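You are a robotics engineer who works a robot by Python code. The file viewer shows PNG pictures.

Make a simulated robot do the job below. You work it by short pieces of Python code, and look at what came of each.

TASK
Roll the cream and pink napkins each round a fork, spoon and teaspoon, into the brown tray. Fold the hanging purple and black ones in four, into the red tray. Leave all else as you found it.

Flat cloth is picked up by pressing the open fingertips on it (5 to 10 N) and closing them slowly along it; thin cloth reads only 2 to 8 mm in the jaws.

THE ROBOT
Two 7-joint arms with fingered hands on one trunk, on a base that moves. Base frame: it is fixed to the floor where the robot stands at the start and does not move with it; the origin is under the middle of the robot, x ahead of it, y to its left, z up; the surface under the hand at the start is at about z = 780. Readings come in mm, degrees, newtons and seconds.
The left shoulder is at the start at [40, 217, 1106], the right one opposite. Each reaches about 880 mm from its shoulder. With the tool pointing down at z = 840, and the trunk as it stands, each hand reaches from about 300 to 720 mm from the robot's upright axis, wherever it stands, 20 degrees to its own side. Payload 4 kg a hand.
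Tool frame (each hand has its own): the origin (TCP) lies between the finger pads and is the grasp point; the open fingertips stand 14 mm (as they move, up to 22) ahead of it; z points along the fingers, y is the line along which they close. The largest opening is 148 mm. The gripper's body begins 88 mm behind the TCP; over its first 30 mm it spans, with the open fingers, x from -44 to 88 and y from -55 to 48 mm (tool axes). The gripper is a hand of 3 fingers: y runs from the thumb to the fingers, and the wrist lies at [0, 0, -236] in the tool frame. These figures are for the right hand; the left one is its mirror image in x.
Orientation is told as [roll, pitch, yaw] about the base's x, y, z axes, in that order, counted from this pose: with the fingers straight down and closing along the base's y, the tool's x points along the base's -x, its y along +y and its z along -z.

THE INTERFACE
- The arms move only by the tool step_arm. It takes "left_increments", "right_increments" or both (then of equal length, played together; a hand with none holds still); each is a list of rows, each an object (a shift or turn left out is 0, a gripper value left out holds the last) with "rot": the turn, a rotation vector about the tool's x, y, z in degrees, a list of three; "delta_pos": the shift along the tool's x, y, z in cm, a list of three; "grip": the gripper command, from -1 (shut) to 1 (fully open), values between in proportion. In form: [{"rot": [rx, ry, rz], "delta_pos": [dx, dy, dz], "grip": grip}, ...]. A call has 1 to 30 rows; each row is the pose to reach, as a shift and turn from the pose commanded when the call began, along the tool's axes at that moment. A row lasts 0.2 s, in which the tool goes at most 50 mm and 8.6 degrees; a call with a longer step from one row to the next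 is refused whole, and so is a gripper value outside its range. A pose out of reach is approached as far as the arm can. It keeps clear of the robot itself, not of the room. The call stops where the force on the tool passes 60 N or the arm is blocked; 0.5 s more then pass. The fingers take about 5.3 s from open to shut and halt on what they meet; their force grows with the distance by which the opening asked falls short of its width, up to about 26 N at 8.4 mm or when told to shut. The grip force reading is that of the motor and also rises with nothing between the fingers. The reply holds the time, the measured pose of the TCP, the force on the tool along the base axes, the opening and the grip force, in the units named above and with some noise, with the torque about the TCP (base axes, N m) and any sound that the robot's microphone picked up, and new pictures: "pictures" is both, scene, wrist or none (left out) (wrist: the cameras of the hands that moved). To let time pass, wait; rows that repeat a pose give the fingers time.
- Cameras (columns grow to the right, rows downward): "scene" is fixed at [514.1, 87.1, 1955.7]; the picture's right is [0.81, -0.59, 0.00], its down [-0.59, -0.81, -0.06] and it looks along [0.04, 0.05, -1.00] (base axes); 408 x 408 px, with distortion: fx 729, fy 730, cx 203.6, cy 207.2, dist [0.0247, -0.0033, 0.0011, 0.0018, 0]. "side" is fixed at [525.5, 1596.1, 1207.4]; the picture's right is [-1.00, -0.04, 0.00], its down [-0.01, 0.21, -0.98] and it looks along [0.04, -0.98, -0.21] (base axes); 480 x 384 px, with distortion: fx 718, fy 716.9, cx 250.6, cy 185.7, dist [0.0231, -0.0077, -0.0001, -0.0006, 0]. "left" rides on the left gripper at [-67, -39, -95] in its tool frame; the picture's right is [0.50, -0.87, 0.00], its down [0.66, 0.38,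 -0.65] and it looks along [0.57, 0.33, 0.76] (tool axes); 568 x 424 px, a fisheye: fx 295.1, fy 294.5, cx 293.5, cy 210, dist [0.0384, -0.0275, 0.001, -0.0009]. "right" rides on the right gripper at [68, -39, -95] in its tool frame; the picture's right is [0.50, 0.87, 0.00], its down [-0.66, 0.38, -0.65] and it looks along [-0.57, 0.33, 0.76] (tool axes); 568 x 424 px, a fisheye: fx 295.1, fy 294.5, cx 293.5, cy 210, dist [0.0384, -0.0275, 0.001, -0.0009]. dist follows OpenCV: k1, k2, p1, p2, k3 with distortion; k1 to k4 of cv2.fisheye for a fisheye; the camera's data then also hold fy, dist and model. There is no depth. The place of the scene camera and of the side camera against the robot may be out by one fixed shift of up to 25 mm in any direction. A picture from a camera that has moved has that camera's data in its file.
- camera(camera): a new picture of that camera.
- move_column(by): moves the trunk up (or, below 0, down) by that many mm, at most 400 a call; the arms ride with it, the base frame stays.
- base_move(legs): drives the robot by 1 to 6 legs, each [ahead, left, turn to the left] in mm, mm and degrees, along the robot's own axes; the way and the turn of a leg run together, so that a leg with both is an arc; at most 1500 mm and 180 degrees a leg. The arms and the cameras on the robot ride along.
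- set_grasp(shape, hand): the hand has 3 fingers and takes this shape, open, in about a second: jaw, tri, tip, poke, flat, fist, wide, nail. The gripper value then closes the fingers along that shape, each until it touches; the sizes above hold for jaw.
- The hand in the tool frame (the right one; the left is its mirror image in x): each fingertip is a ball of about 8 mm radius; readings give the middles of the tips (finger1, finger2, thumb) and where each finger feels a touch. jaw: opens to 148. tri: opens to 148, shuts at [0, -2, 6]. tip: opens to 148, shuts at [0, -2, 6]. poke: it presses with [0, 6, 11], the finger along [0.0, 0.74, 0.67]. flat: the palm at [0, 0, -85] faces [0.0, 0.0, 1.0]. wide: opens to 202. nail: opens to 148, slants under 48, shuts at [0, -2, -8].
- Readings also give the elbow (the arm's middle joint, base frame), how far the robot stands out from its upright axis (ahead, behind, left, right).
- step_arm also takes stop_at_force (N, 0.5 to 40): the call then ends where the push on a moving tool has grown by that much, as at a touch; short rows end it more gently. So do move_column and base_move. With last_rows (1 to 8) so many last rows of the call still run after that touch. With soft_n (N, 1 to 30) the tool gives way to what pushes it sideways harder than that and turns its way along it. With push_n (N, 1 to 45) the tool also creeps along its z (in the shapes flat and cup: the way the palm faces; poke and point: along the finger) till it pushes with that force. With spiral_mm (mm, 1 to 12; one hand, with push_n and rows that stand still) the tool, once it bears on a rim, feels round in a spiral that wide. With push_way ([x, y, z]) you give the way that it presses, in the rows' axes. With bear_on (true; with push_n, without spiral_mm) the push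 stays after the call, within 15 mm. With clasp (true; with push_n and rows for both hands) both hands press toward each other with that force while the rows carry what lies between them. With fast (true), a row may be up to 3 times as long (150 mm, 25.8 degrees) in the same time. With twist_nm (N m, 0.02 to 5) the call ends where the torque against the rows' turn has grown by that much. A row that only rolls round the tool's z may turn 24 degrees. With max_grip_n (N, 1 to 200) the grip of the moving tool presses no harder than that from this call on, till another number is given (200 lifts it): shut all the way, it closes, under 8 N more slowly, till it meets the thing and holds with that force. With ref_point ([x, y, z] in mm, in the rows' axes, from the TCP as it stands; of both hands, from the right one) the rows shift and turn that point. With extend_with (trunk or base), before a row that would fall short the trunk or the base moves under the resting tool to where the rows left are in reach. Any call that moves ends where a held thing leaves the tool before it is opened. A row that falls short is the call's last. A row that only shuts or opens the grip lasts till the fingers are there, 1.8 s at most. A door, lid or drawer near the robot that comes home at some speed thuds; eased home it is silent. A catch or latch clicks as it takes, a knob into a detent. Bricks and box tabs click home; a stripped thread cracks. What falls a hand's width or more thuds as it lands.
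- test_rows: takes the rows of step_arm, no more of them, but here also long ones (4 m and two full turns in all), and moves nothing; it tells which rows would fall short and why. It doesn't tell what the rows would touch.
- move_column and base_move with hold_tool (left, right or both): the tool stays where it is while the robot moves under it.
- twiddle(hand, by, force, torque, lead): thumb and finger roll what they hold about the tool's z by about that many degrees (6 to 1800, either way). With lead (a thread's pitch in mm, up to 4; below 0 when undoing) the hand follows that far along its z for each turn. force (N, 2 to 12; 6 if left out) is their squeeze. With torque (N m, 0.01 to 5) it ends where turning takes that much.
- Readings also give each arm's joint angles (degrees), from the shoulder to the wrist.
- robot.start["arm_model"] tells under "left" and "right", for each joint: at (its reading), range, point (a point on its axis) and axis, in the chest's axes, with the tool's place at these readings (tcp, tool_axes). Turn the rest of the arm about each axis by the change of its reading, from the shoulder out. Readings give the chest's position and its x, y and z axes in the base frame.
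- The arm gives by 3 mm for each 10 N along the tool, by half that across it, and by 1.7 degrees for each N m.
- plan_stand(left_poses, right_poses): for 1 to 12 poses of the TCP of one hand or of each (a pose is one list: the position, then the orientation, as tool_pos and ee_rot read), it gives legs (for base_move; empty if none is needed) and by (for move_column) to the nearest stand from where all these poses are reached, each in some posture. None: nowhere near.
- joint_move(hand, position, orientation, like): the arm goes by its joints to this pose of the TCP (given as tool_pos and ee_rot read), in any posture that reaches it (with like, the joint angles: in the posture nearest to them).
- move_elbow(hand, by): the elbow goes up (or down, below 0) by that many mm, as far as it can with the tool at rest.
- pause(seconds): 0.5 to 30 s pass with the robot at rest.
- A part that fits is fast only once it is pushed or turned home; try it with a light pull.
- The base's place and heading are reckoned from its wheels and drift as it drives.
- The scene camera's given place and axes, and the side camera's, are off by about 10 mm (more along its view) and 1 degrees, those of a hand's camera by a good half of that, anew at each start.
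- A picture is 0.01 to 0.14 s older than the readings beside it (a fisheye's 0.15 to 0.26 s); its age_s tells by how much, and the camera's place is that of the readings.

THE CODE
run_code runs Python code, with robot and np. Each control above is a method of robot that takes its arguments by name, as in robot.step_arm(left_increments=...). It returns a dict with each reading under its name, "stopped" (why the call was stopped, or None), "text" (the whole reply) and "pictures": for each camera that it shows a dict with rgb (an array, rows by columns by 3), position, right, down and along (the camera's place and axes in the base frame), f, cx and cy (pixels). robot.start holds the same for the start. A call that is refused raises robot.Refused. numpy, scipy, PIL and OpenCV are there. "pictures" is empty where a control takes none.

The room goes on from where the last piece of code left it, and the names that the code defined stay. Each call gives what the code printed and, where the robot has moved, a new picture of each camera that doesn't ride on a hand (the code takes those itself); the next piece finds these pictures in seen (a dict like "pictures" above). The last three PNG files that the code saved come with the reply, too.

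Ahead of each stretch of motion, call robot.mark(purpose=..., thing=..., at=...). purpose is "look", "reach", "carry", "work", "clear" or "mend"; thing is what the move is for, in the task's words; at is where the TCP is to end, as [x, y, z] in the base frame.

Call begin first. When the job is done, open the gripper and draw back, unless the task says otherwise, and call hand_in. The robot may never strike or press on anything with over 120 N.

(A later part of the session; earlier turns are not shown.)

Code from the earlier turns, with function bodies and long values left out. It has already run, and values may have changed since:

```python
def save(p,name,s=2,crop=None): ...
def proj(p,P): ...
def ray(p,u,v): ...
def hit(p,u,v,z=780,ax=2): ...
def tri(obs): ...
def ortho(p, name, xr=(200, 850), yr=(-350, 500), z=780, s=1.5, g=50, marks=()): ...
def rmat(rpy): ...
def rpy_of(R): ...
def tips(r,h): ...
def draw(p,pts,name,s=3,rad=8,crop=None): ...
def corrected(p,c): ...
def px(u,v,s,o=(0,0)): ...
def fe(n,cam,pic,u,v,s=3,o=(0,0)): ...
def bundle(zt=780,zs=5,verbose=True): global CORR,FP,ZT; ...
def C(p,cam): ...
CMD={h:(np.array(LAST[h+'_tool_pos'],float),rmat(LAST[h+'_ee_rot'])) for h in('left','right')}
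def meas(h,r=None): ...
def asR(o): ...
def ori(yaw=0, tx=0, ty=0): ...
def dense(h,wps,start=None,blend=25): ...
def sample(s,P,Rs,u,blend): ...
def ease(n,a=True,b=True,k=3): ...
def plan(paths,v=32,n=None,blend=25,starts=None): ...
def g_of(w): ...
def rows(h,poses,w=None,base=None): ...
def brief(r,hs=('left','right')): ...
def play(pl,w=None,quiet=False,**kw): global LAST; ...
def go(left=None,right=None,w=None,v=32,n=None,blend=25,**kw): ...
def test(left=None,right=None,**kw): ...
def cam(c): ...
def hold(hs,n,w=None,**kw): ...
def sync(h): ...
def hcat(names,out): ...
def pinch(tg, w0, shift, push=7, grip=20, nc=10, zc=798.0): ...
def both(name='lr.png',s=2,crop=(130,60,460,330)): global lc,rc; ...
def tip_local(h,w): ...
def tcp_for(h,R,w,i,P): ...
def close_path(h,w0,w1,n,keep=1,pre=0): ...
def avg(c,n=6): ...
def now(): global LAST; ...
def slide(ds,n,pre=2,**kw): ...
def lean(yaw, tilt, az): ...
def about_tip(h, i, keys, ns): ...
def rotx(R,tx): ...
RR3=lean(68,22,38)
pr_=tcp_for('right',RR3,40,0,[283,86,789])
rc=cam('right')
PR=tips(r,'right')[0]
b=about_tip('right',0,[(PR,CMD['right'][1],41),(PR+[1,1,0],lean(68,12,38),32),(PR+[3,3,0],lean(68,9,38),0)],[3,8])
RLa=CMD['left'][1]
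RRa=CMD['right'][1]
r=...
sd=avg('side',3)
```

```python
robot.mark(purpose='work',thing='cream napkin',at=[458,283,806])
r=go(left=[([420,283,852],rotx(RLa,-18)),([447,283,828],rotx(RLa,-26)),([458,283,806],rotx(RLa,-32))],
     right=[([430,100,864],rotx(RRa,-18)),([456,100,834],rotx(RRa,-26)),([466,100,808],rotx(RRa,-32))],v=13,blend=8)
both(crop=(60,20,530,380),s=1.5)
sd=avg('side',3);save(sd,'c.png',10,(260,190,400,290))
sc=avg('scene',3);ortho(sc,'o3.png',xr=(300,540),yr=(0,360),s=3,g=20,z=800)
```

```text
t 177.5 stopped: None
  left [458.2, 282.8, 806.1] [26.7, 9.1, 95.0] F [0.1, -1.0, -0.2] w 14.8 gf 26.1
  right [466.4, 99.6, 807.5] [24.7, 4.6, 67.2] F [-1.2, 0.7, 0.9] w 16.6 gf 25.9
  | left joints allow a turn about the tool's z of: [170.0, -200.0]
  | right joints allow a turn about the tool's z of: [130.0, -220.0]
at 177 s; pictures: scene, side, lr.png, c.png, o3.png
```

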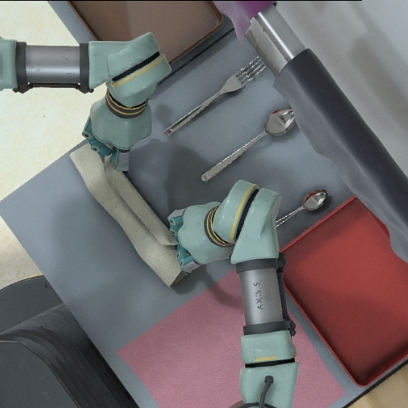

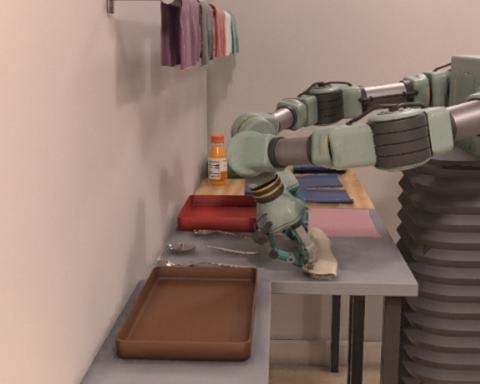

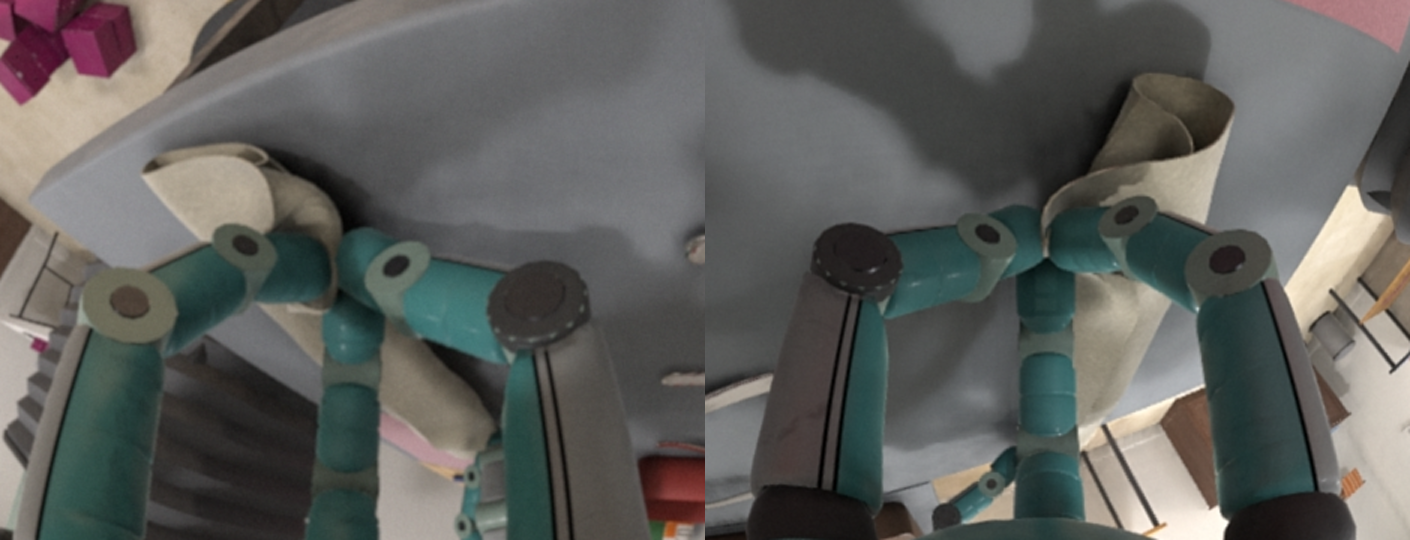

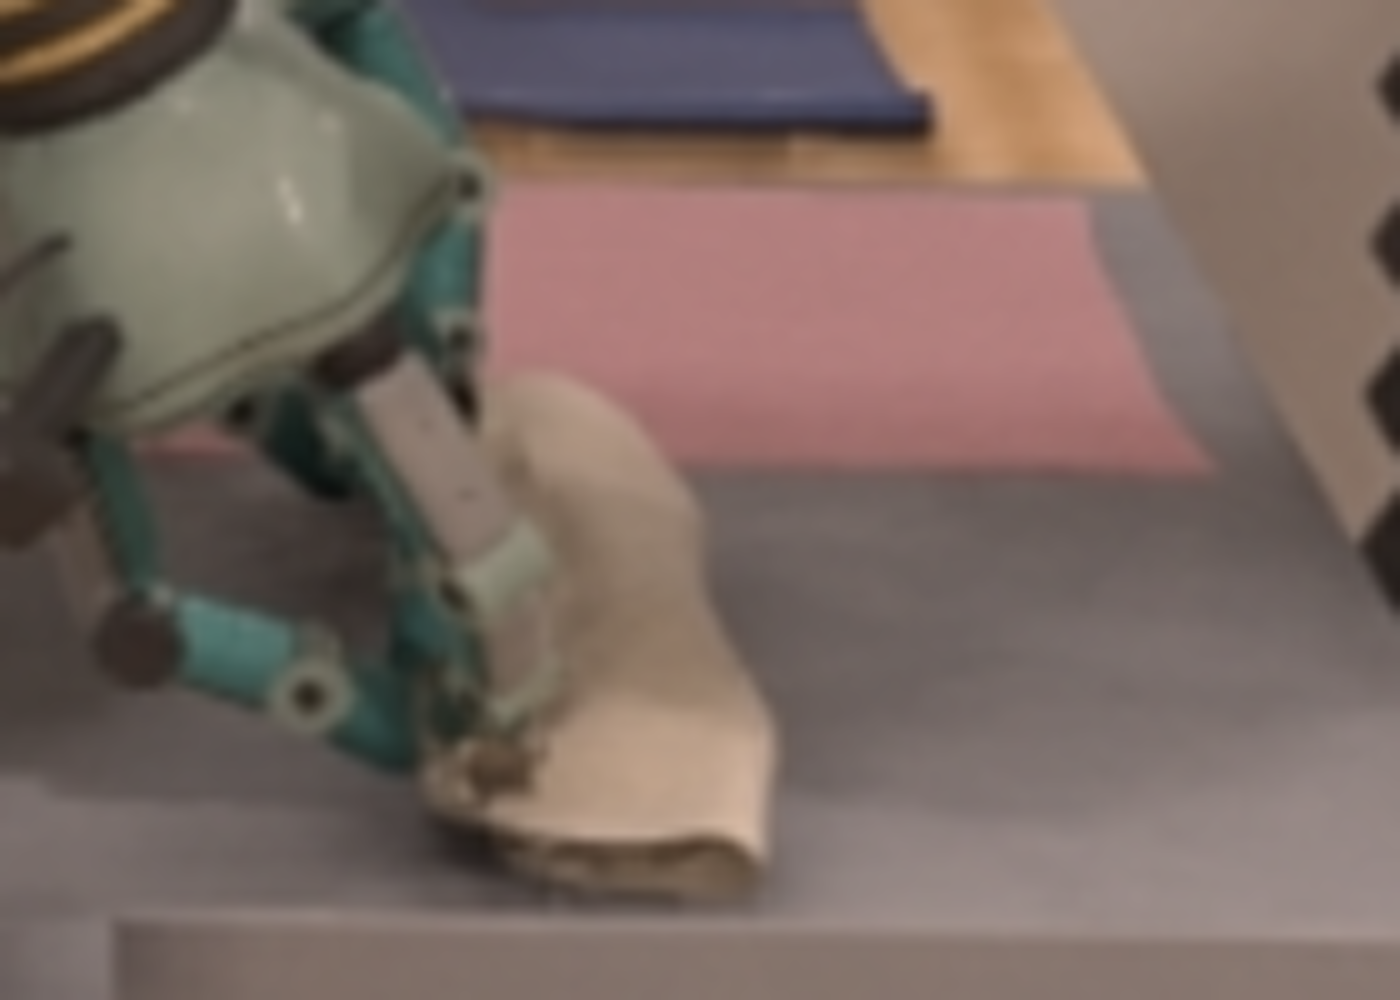

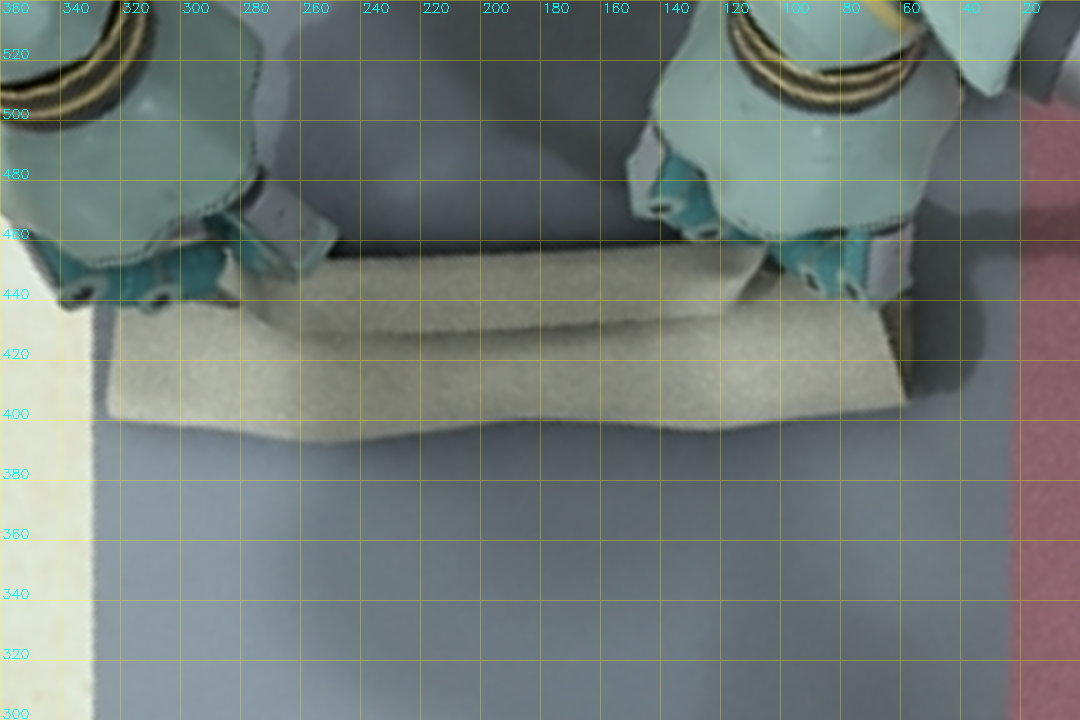

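```python
robot.mark(purpose='clear',thing='cream napkin',at=[490,285,845])
RLb=CMD['left'][1];RRb=CMD['right'][1]
r=go(left=[([462,283,809],RLb)],right=[([470,100,811],RRb)],w={'left':26,'right':26},n=4,quiet=True)
r=go(left=[([482,286,822],RLb),([492,286,850],rotx(RLa,-15))],right=[([490,96,824],RRb),([498,85,852],rotx(RRa,-15))],v=16,blend=8)
both(crop=(60,20,530,380),s=1.5)
sd=avg('side',3);save(sd,'c.png',10,(250,190,390,290))
sc=avg('scene',3);ortho(sc,'o3.png',xr=(300,540),yr=(0,360),s=3,g=20,z=795)
```

```text
t 182.0 stopped: None
  left [492.6, 286.0, 849.6] [9.3, 10.3, 91.9] F [-0.2, 0.1, -0.2] w 26.8 gf 0.0
  right [497.9, 84.5, 851.7] [9.4, -2.2, 66.9] F [0.4, 0.2, 0.0] w 25.7 gf 0.0
  | left joints allow a turn about the tool's z of: [180.0, -190.0]
  | right joints allow a turn about the tool's z of: [130.0, -230.0]
at 182 s; pictures: scene, side, lr.png, c.png, o3.png
```

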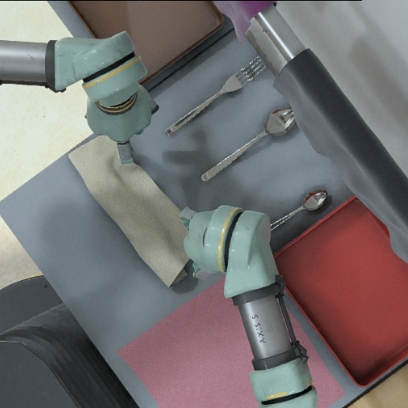

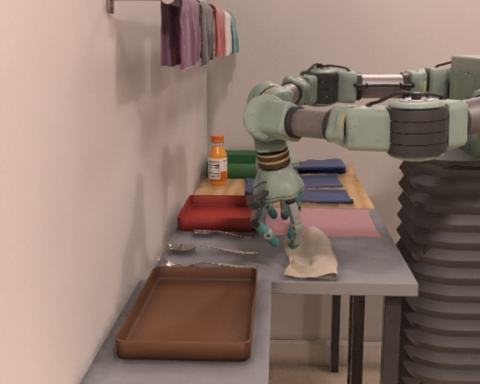

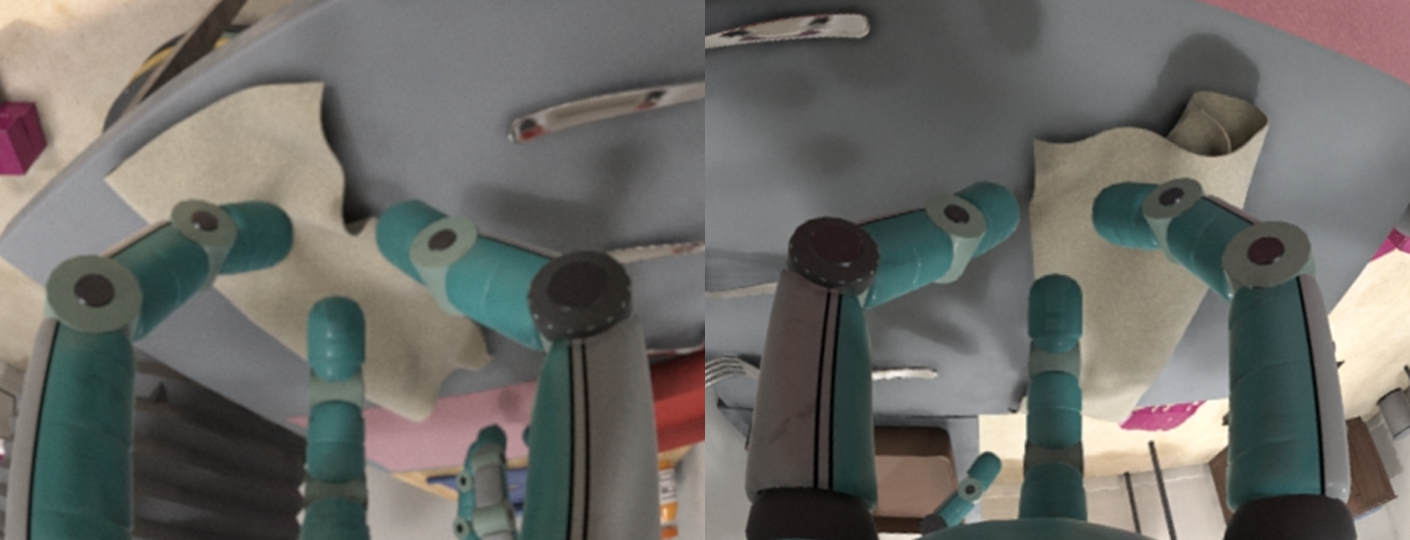

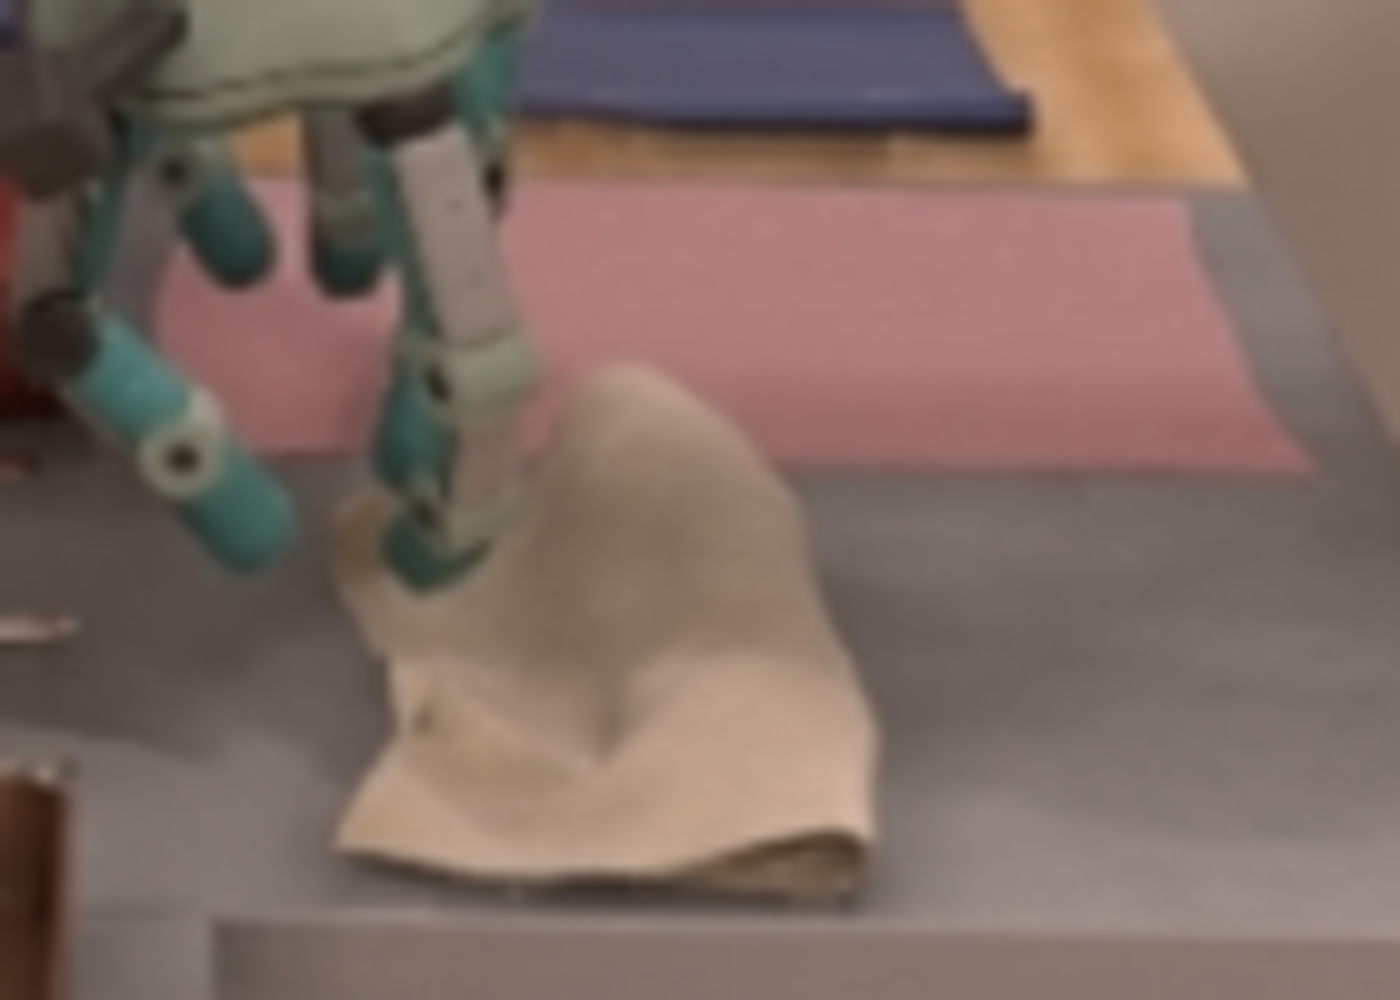

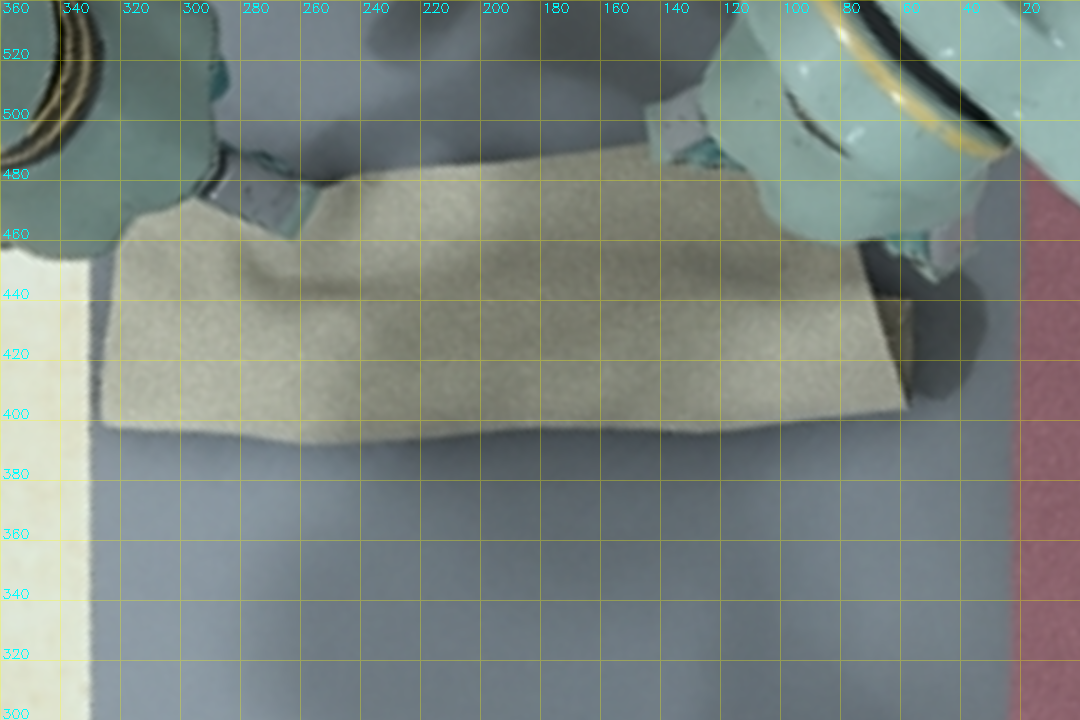

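```python
robot.mark(purpose='reach',thing='cream napkin roll',at=[406,190,798])
L=[([430,215,868],ori(90)),([406,190,850],ori(90)),([406,190,815],ori(90))]
Rr=[([495,0,880],ori(80)),([480,-250,885],ori(110)),([480,-345,880],ori(120,0,15))]
t=test(left=L,right=Rr);assert t.startswith('every')
a=plan({'right':Rr},v=36)['right'];n=len(a)
b=plan({'left':L},n=n)['left']
r=play({'left':b,'right':a},w={'left':88,'right':40})
lc=cam('left');save(lc,'l.png',2)
sd=avg('side',3);save(sd,'c.png',10,(250,190,390,290))
```

```text
every row is in reach
left fingertips at the last pose, as now bent (base frame): [[395.0, 208.0, 809.0], [396.0, 172.0, 809.0], [428.0, 190.0, 809.0]]
right fingertips at the last pose, as now bent (base frame): [[477.0, -364.0, 867.0], [460.0, -334.0, 875.0], [496.0, -334.0, 875.0]]
t 186.5 stopped: None
  left [406.1, 189.6, 815.5] [0.2, 0.0, 90.2] F [-0.2, -0.3, 0.0] w 88.4 gf 0.1
  right [478.4, -345.4, 878.0] [-8.0, -13.0, 120.5] F [0.8, -0.1, -0.4] w 39.0 gf 0.1
  | left joints allow a turn about the tool's z of: [230.0, -150.0]
  | right joints allow a turn about the tool's z of: [200.0, -140.0]
at 186 s; pictures: scene, side, l.png, c.png
```

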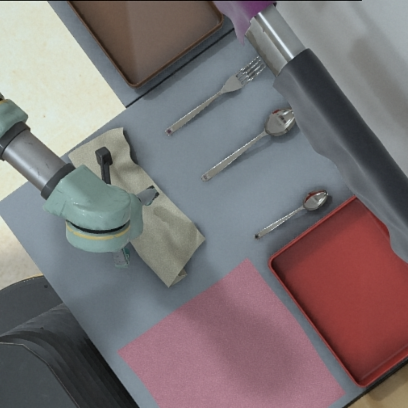

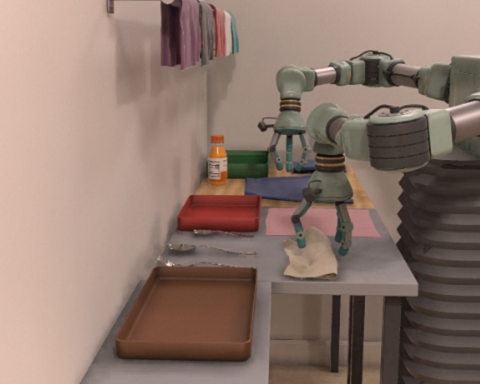

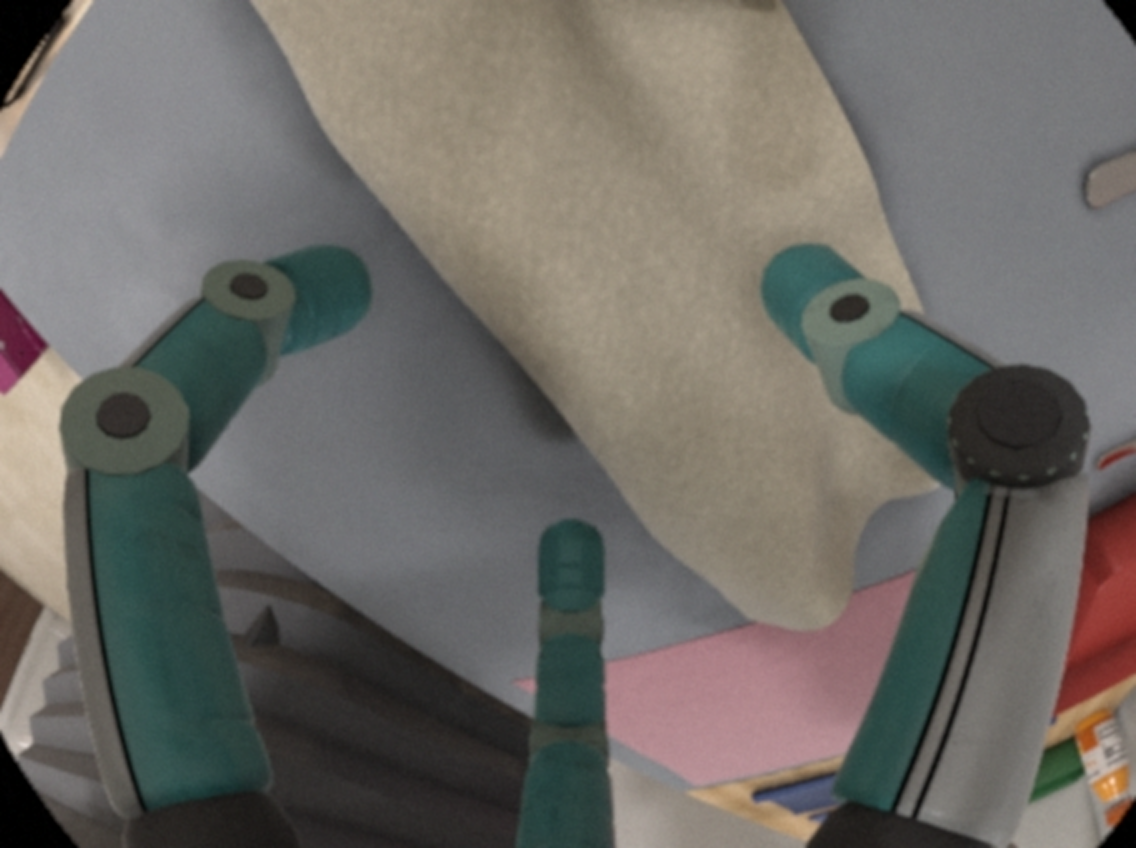

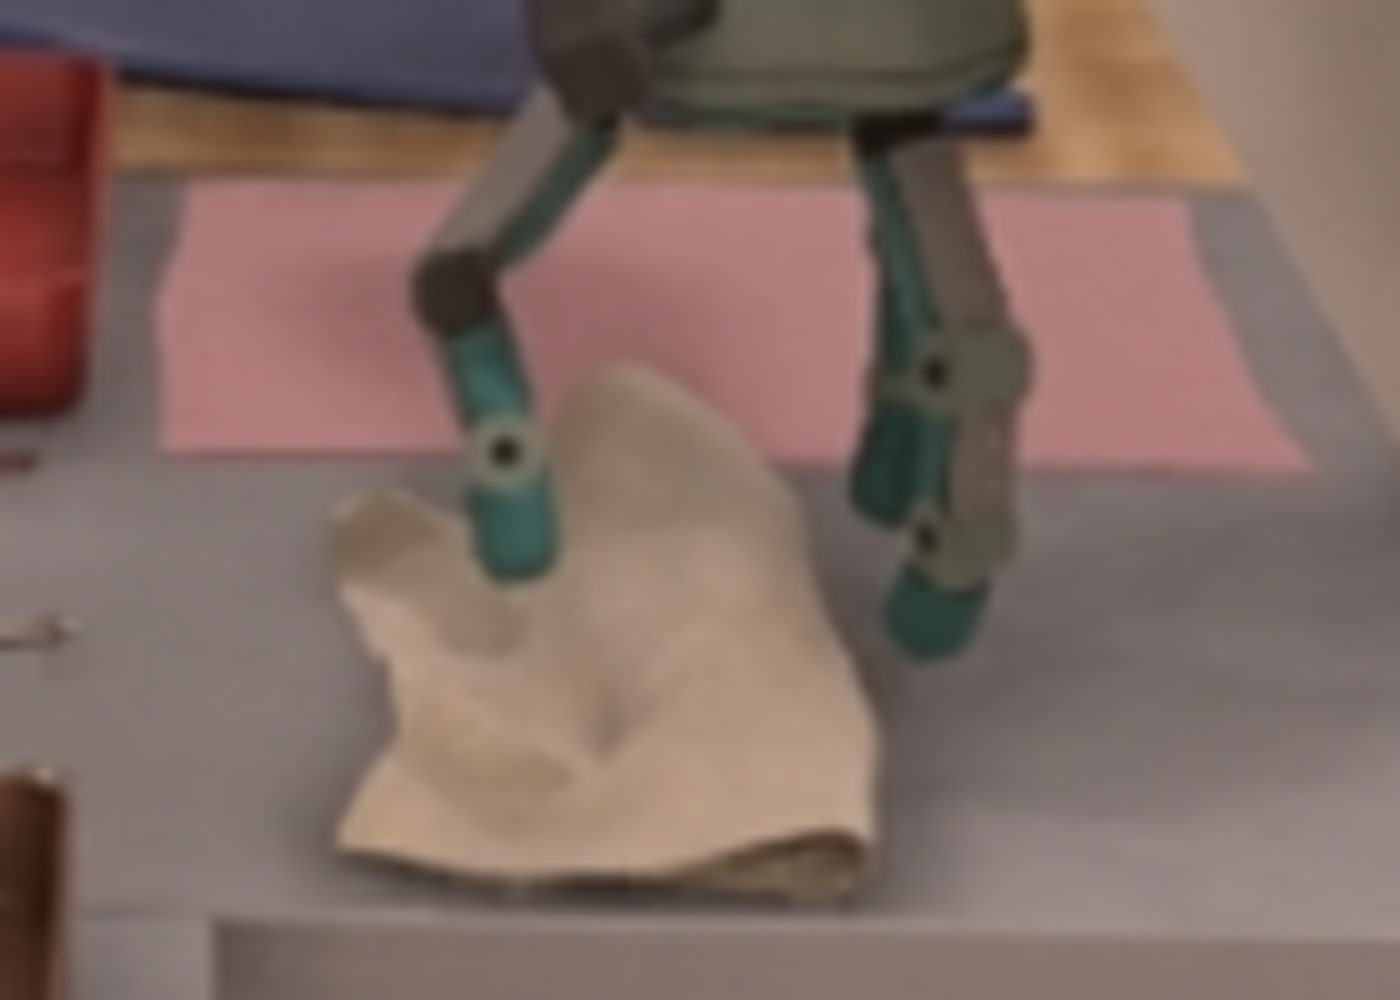

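```python
r=go(left=[([406,190,798.5],ori(90))],v=7,quiet=True)
p=CMD['left'][0];n=11
r=play({'left':[(p+np.array([8,0,0])*(i+1)/n,ori(90)) for i in range(n)]},{'left':[88-(88-28)*(i+1)/n for i in range(n)]},max_grip_n=9)
print(r['left_fingertips'])
lc=cam('left');save(lc,'l.png',2)
sd=avg('side',3);save(sd,'c.png',10,(250,190,390,290))
```

```text
t 191.9 stopped: None
  left [413.3, 190.0, 799.1] [0.2, 0.0, 90.2] F [0.2, -0.7, 1.0] w 23.4 gf 1.3
  | left joints allow a turn about the tool's z of: [230.0, -150.0]
[[-13.3, 7.3, 4.2], [12.7, 7.7, 3.9], [0.2, -19.1, 5.0]]
at 192 s; pictures: scene, side, l.png, c.png
```

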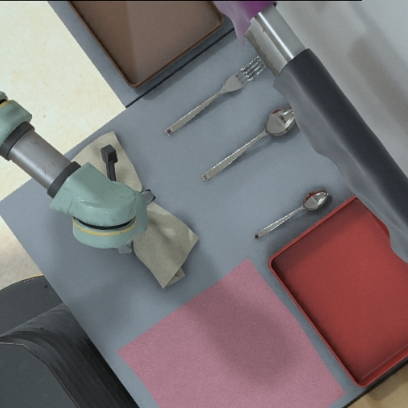

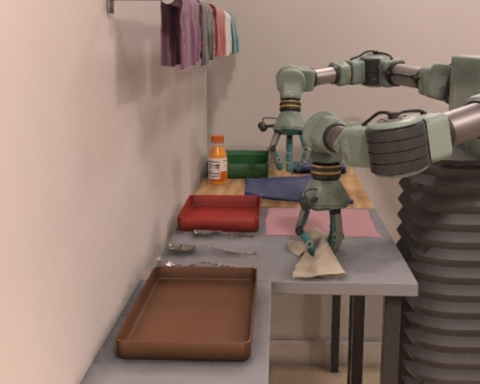

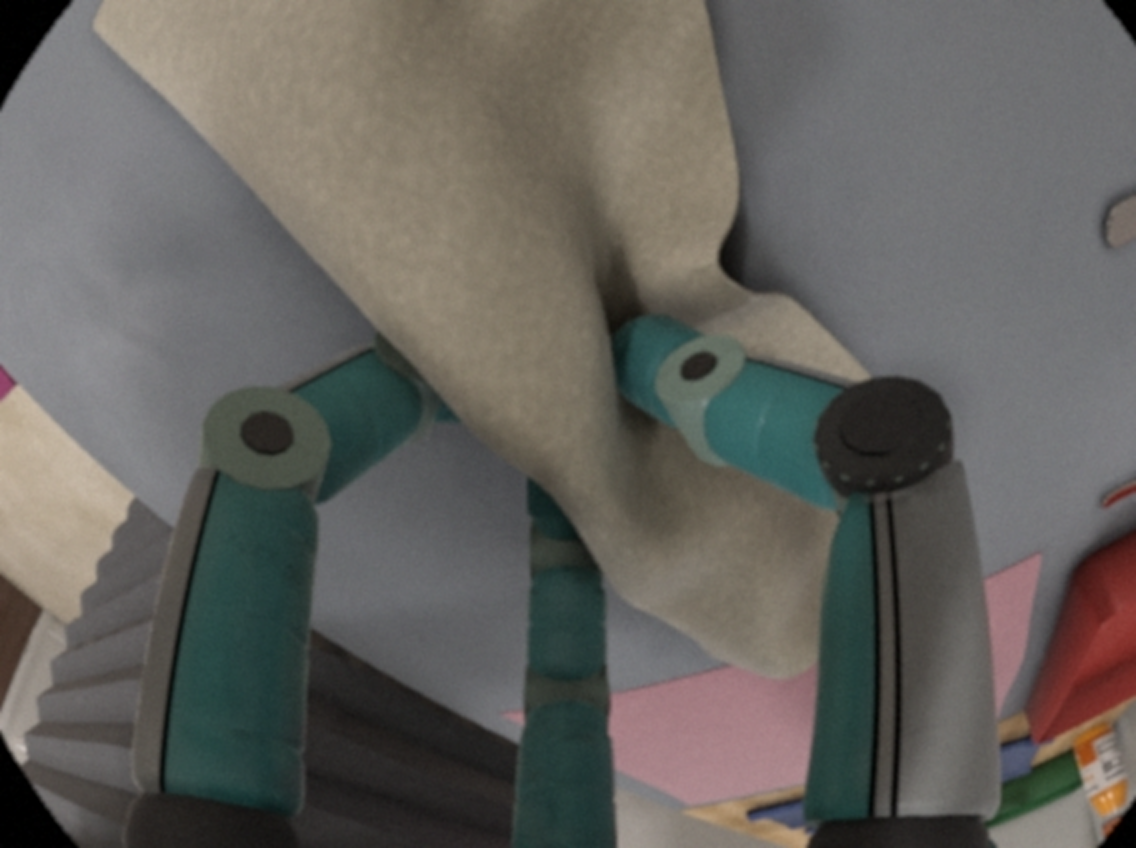

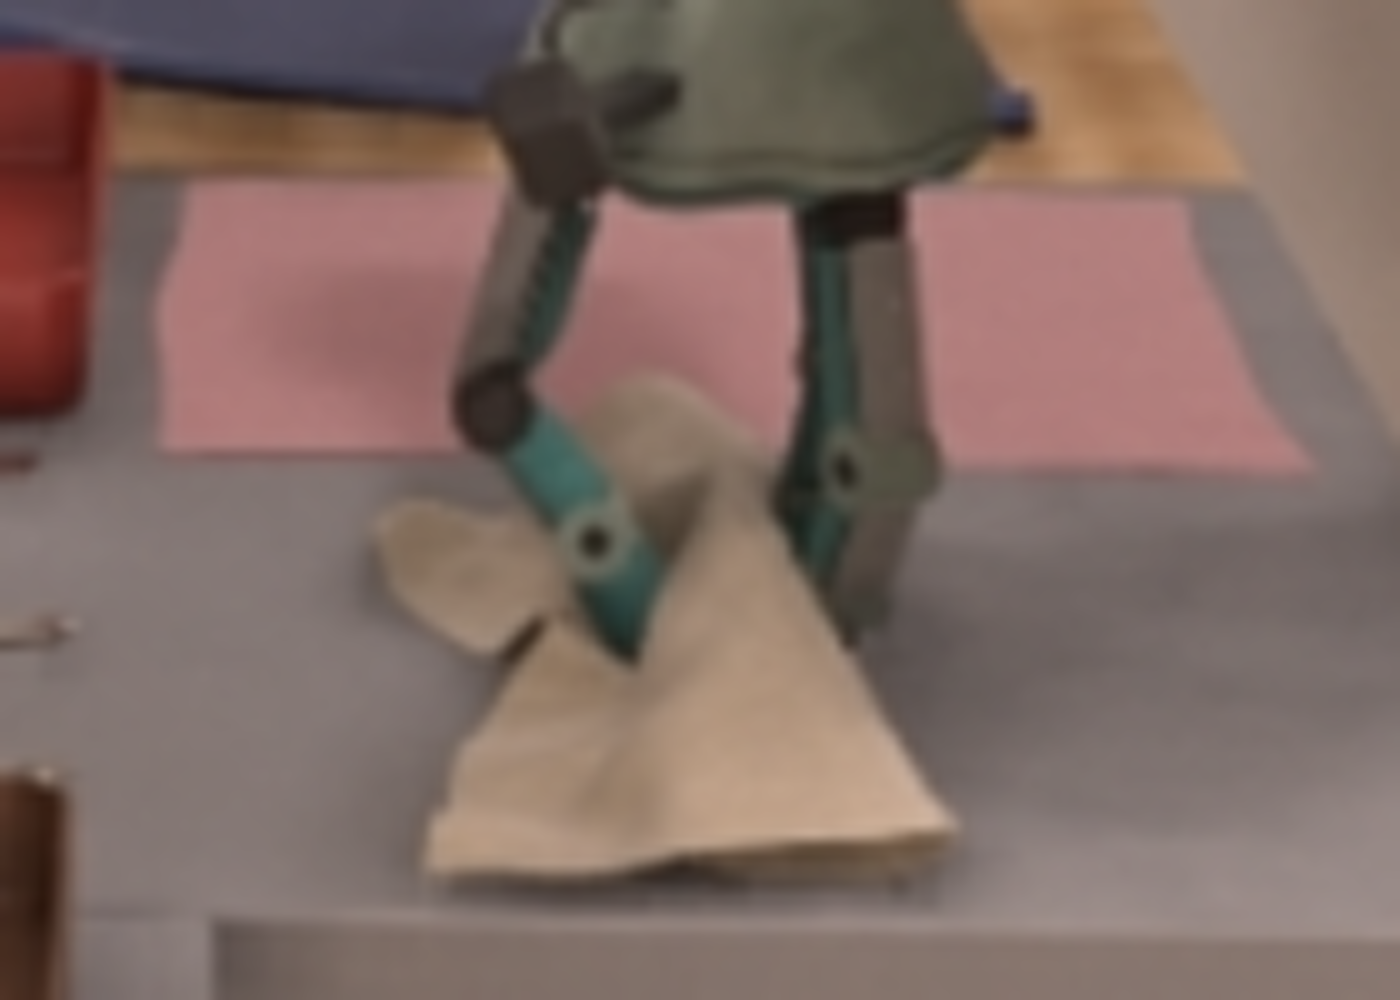

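```python
import inspect, time
sc=avg('scene',3); sd=avg('side',3)
save(sc,'a.png',2); save(sd,'b.png',2)
both('lr.png',1)
```

```text
at 192 s; pictures: a.png, b.png, lr.png
```

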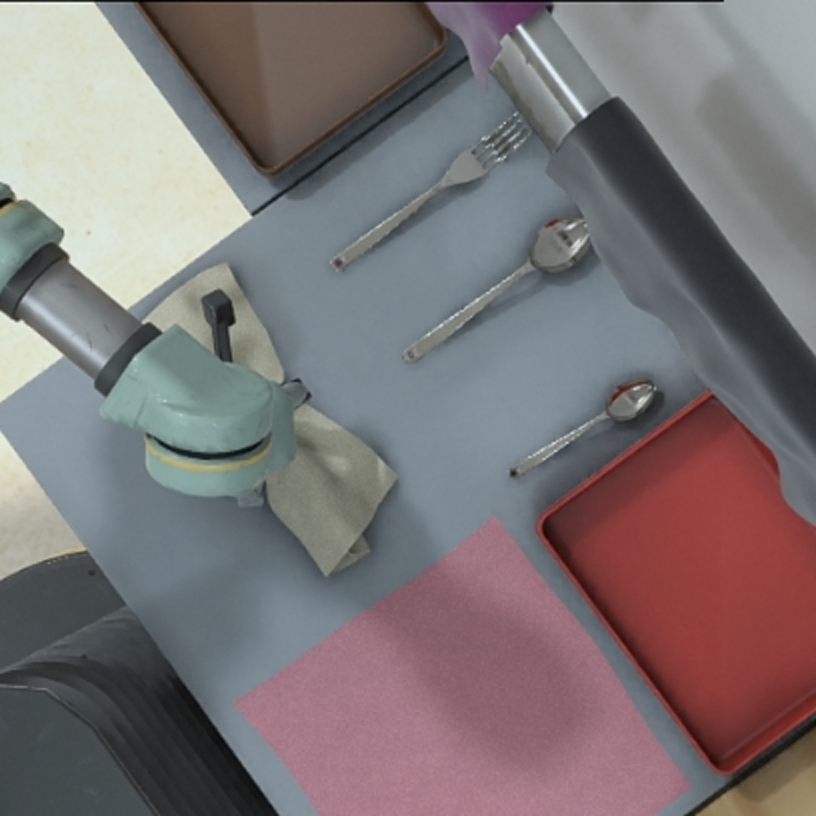

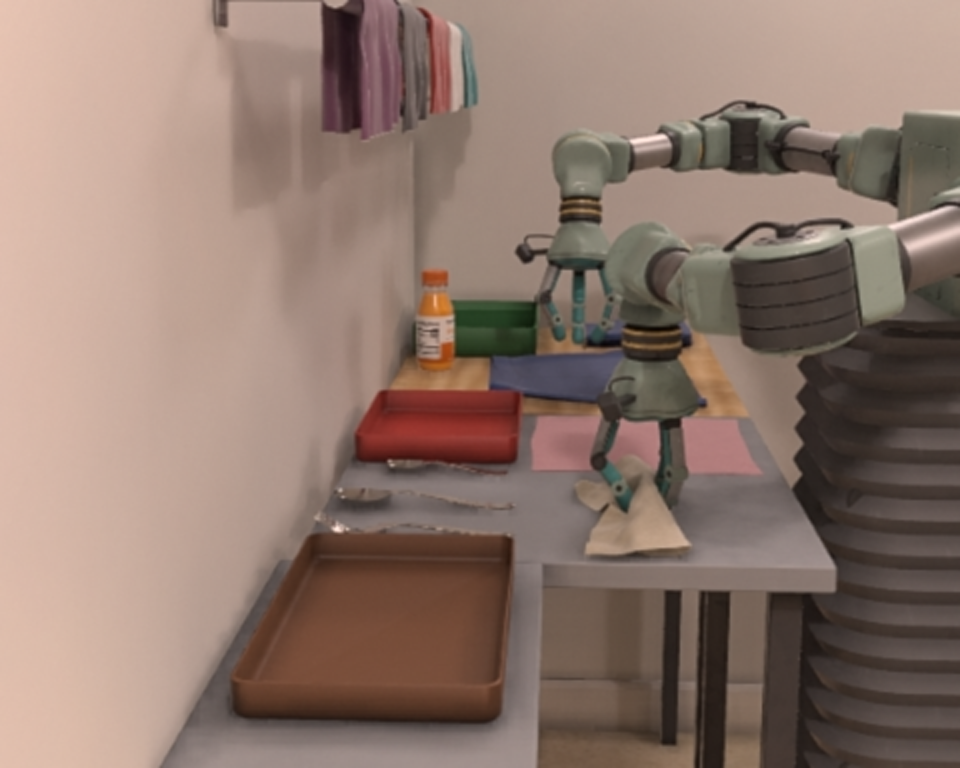

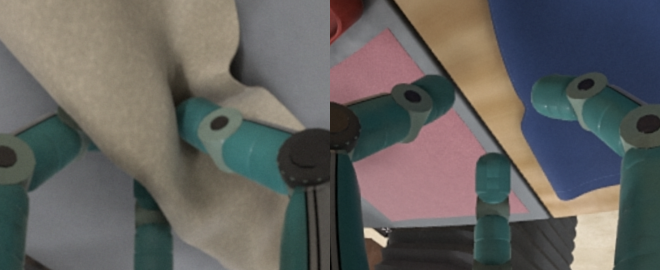

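```python
robot.mark(purpose='reach',thing='cream napkin roll',at=[413,190,799])
r=hold(['left'],4,w={'left':[20,12,4,0]},max_grip_n=12)
print(r['left_fingertips'])
lc=cam('left');save(lc,'a.png',2)
sd=avg('side',3);save(sd,'c.png',8,(250,190,390,290))
```

```text
t 193.3 stopped: None
  left [413.4, 190.1, 799.6] [0.2, -0.1, 90.2] F [0.4, -0.4, 2.4] w 17.4 gf 12.3
  | left_touch: [[-7.3, -0.4, 11.2], [7.3, 0.0, 11.3], -]
  | left joints allow a turn about the tool's z of: [230.0, -150.0]
[[-6.6, 4.5, 3.0], [7.7, 5.2, 2.1], [0.1, -14.2, 4.6]]
at 195 s; pictures: scene, side, a.png, c.png
```

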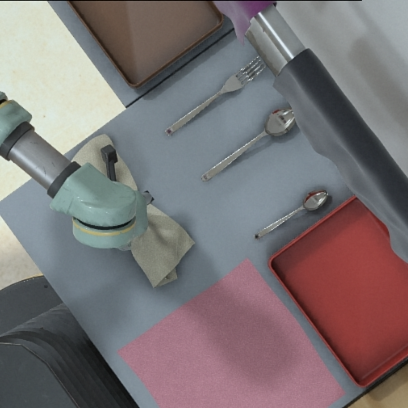

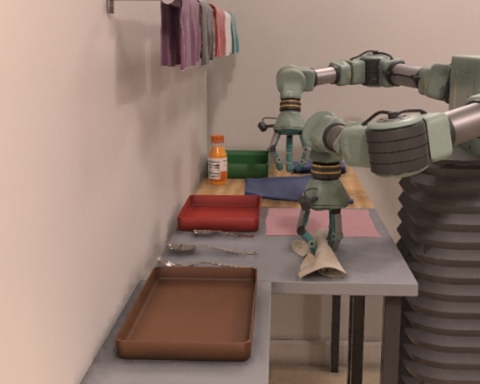

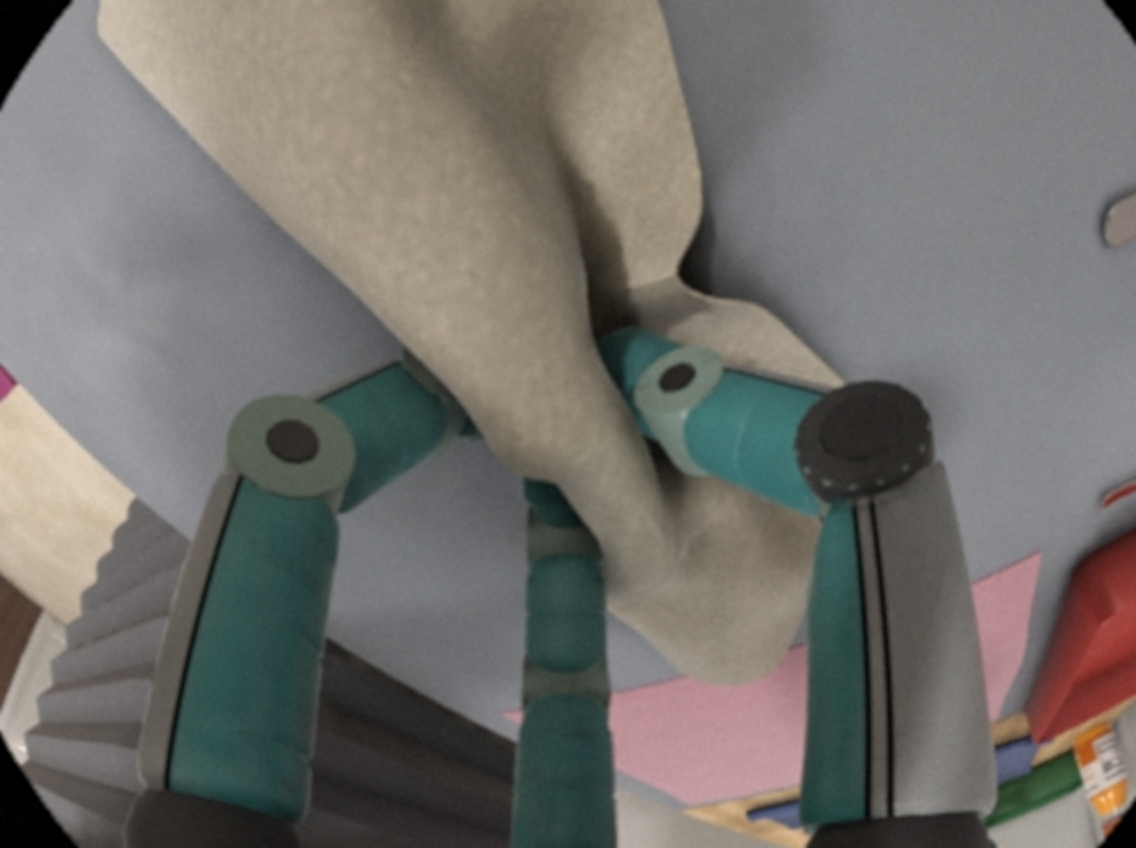

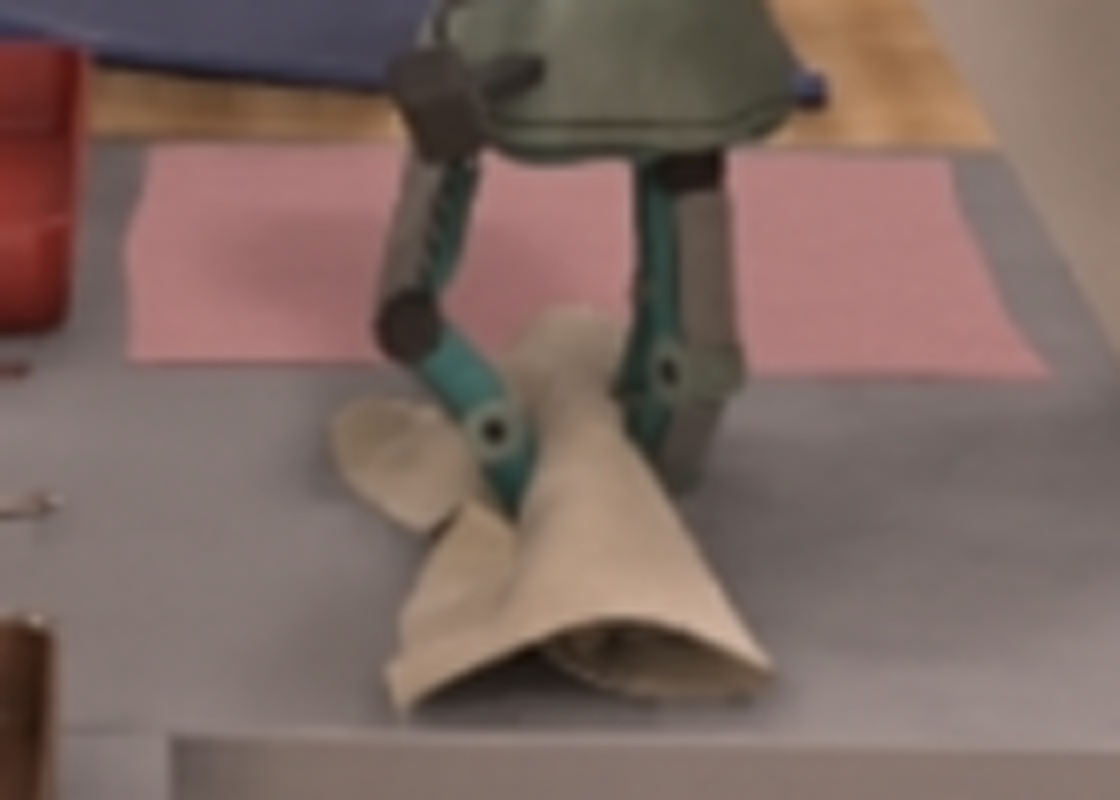

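```python
robot.mark(purpose='carry',thing='cream napkin roll',at=[413,190,828])
r=go(left=[([413,190,828],ori(90))],n=6,max_grip_n=20)
print(r['left_fingertips'])
r=robot.pause(seconds=0.5);print(r['left_ft_force'],r.get('left_ft_torque'),r['left_width'],r['left_grip_force'])
lc=cam('left');save(lc,'a.png',2)
sd=avg('side',3);save(sd,'c.png',8,(250,190,390,290))
sc=avg('scene',3);save(sc,'b.png',4,(40,100,240,320))
```

```text
t 196.4 stopped: None
  left [412.8, 190.1, 828.1] [0.2, 0.0, 90.2] F [-0.1, -0.4, -1.6] w 12.2 gf 20.1
  | left joints allow a turn about the tool's z of: [230.0, -160.0]
[[-7.1, 4.4, 3.1], [7.3, 3.5, 3.5], [-0.3, -12.3, 4.4]]
[-0.1, -0.3, -1.7] None 12.2 20.2
at 197 s; pictures: scene, side, a.png, c.png, b.png
```

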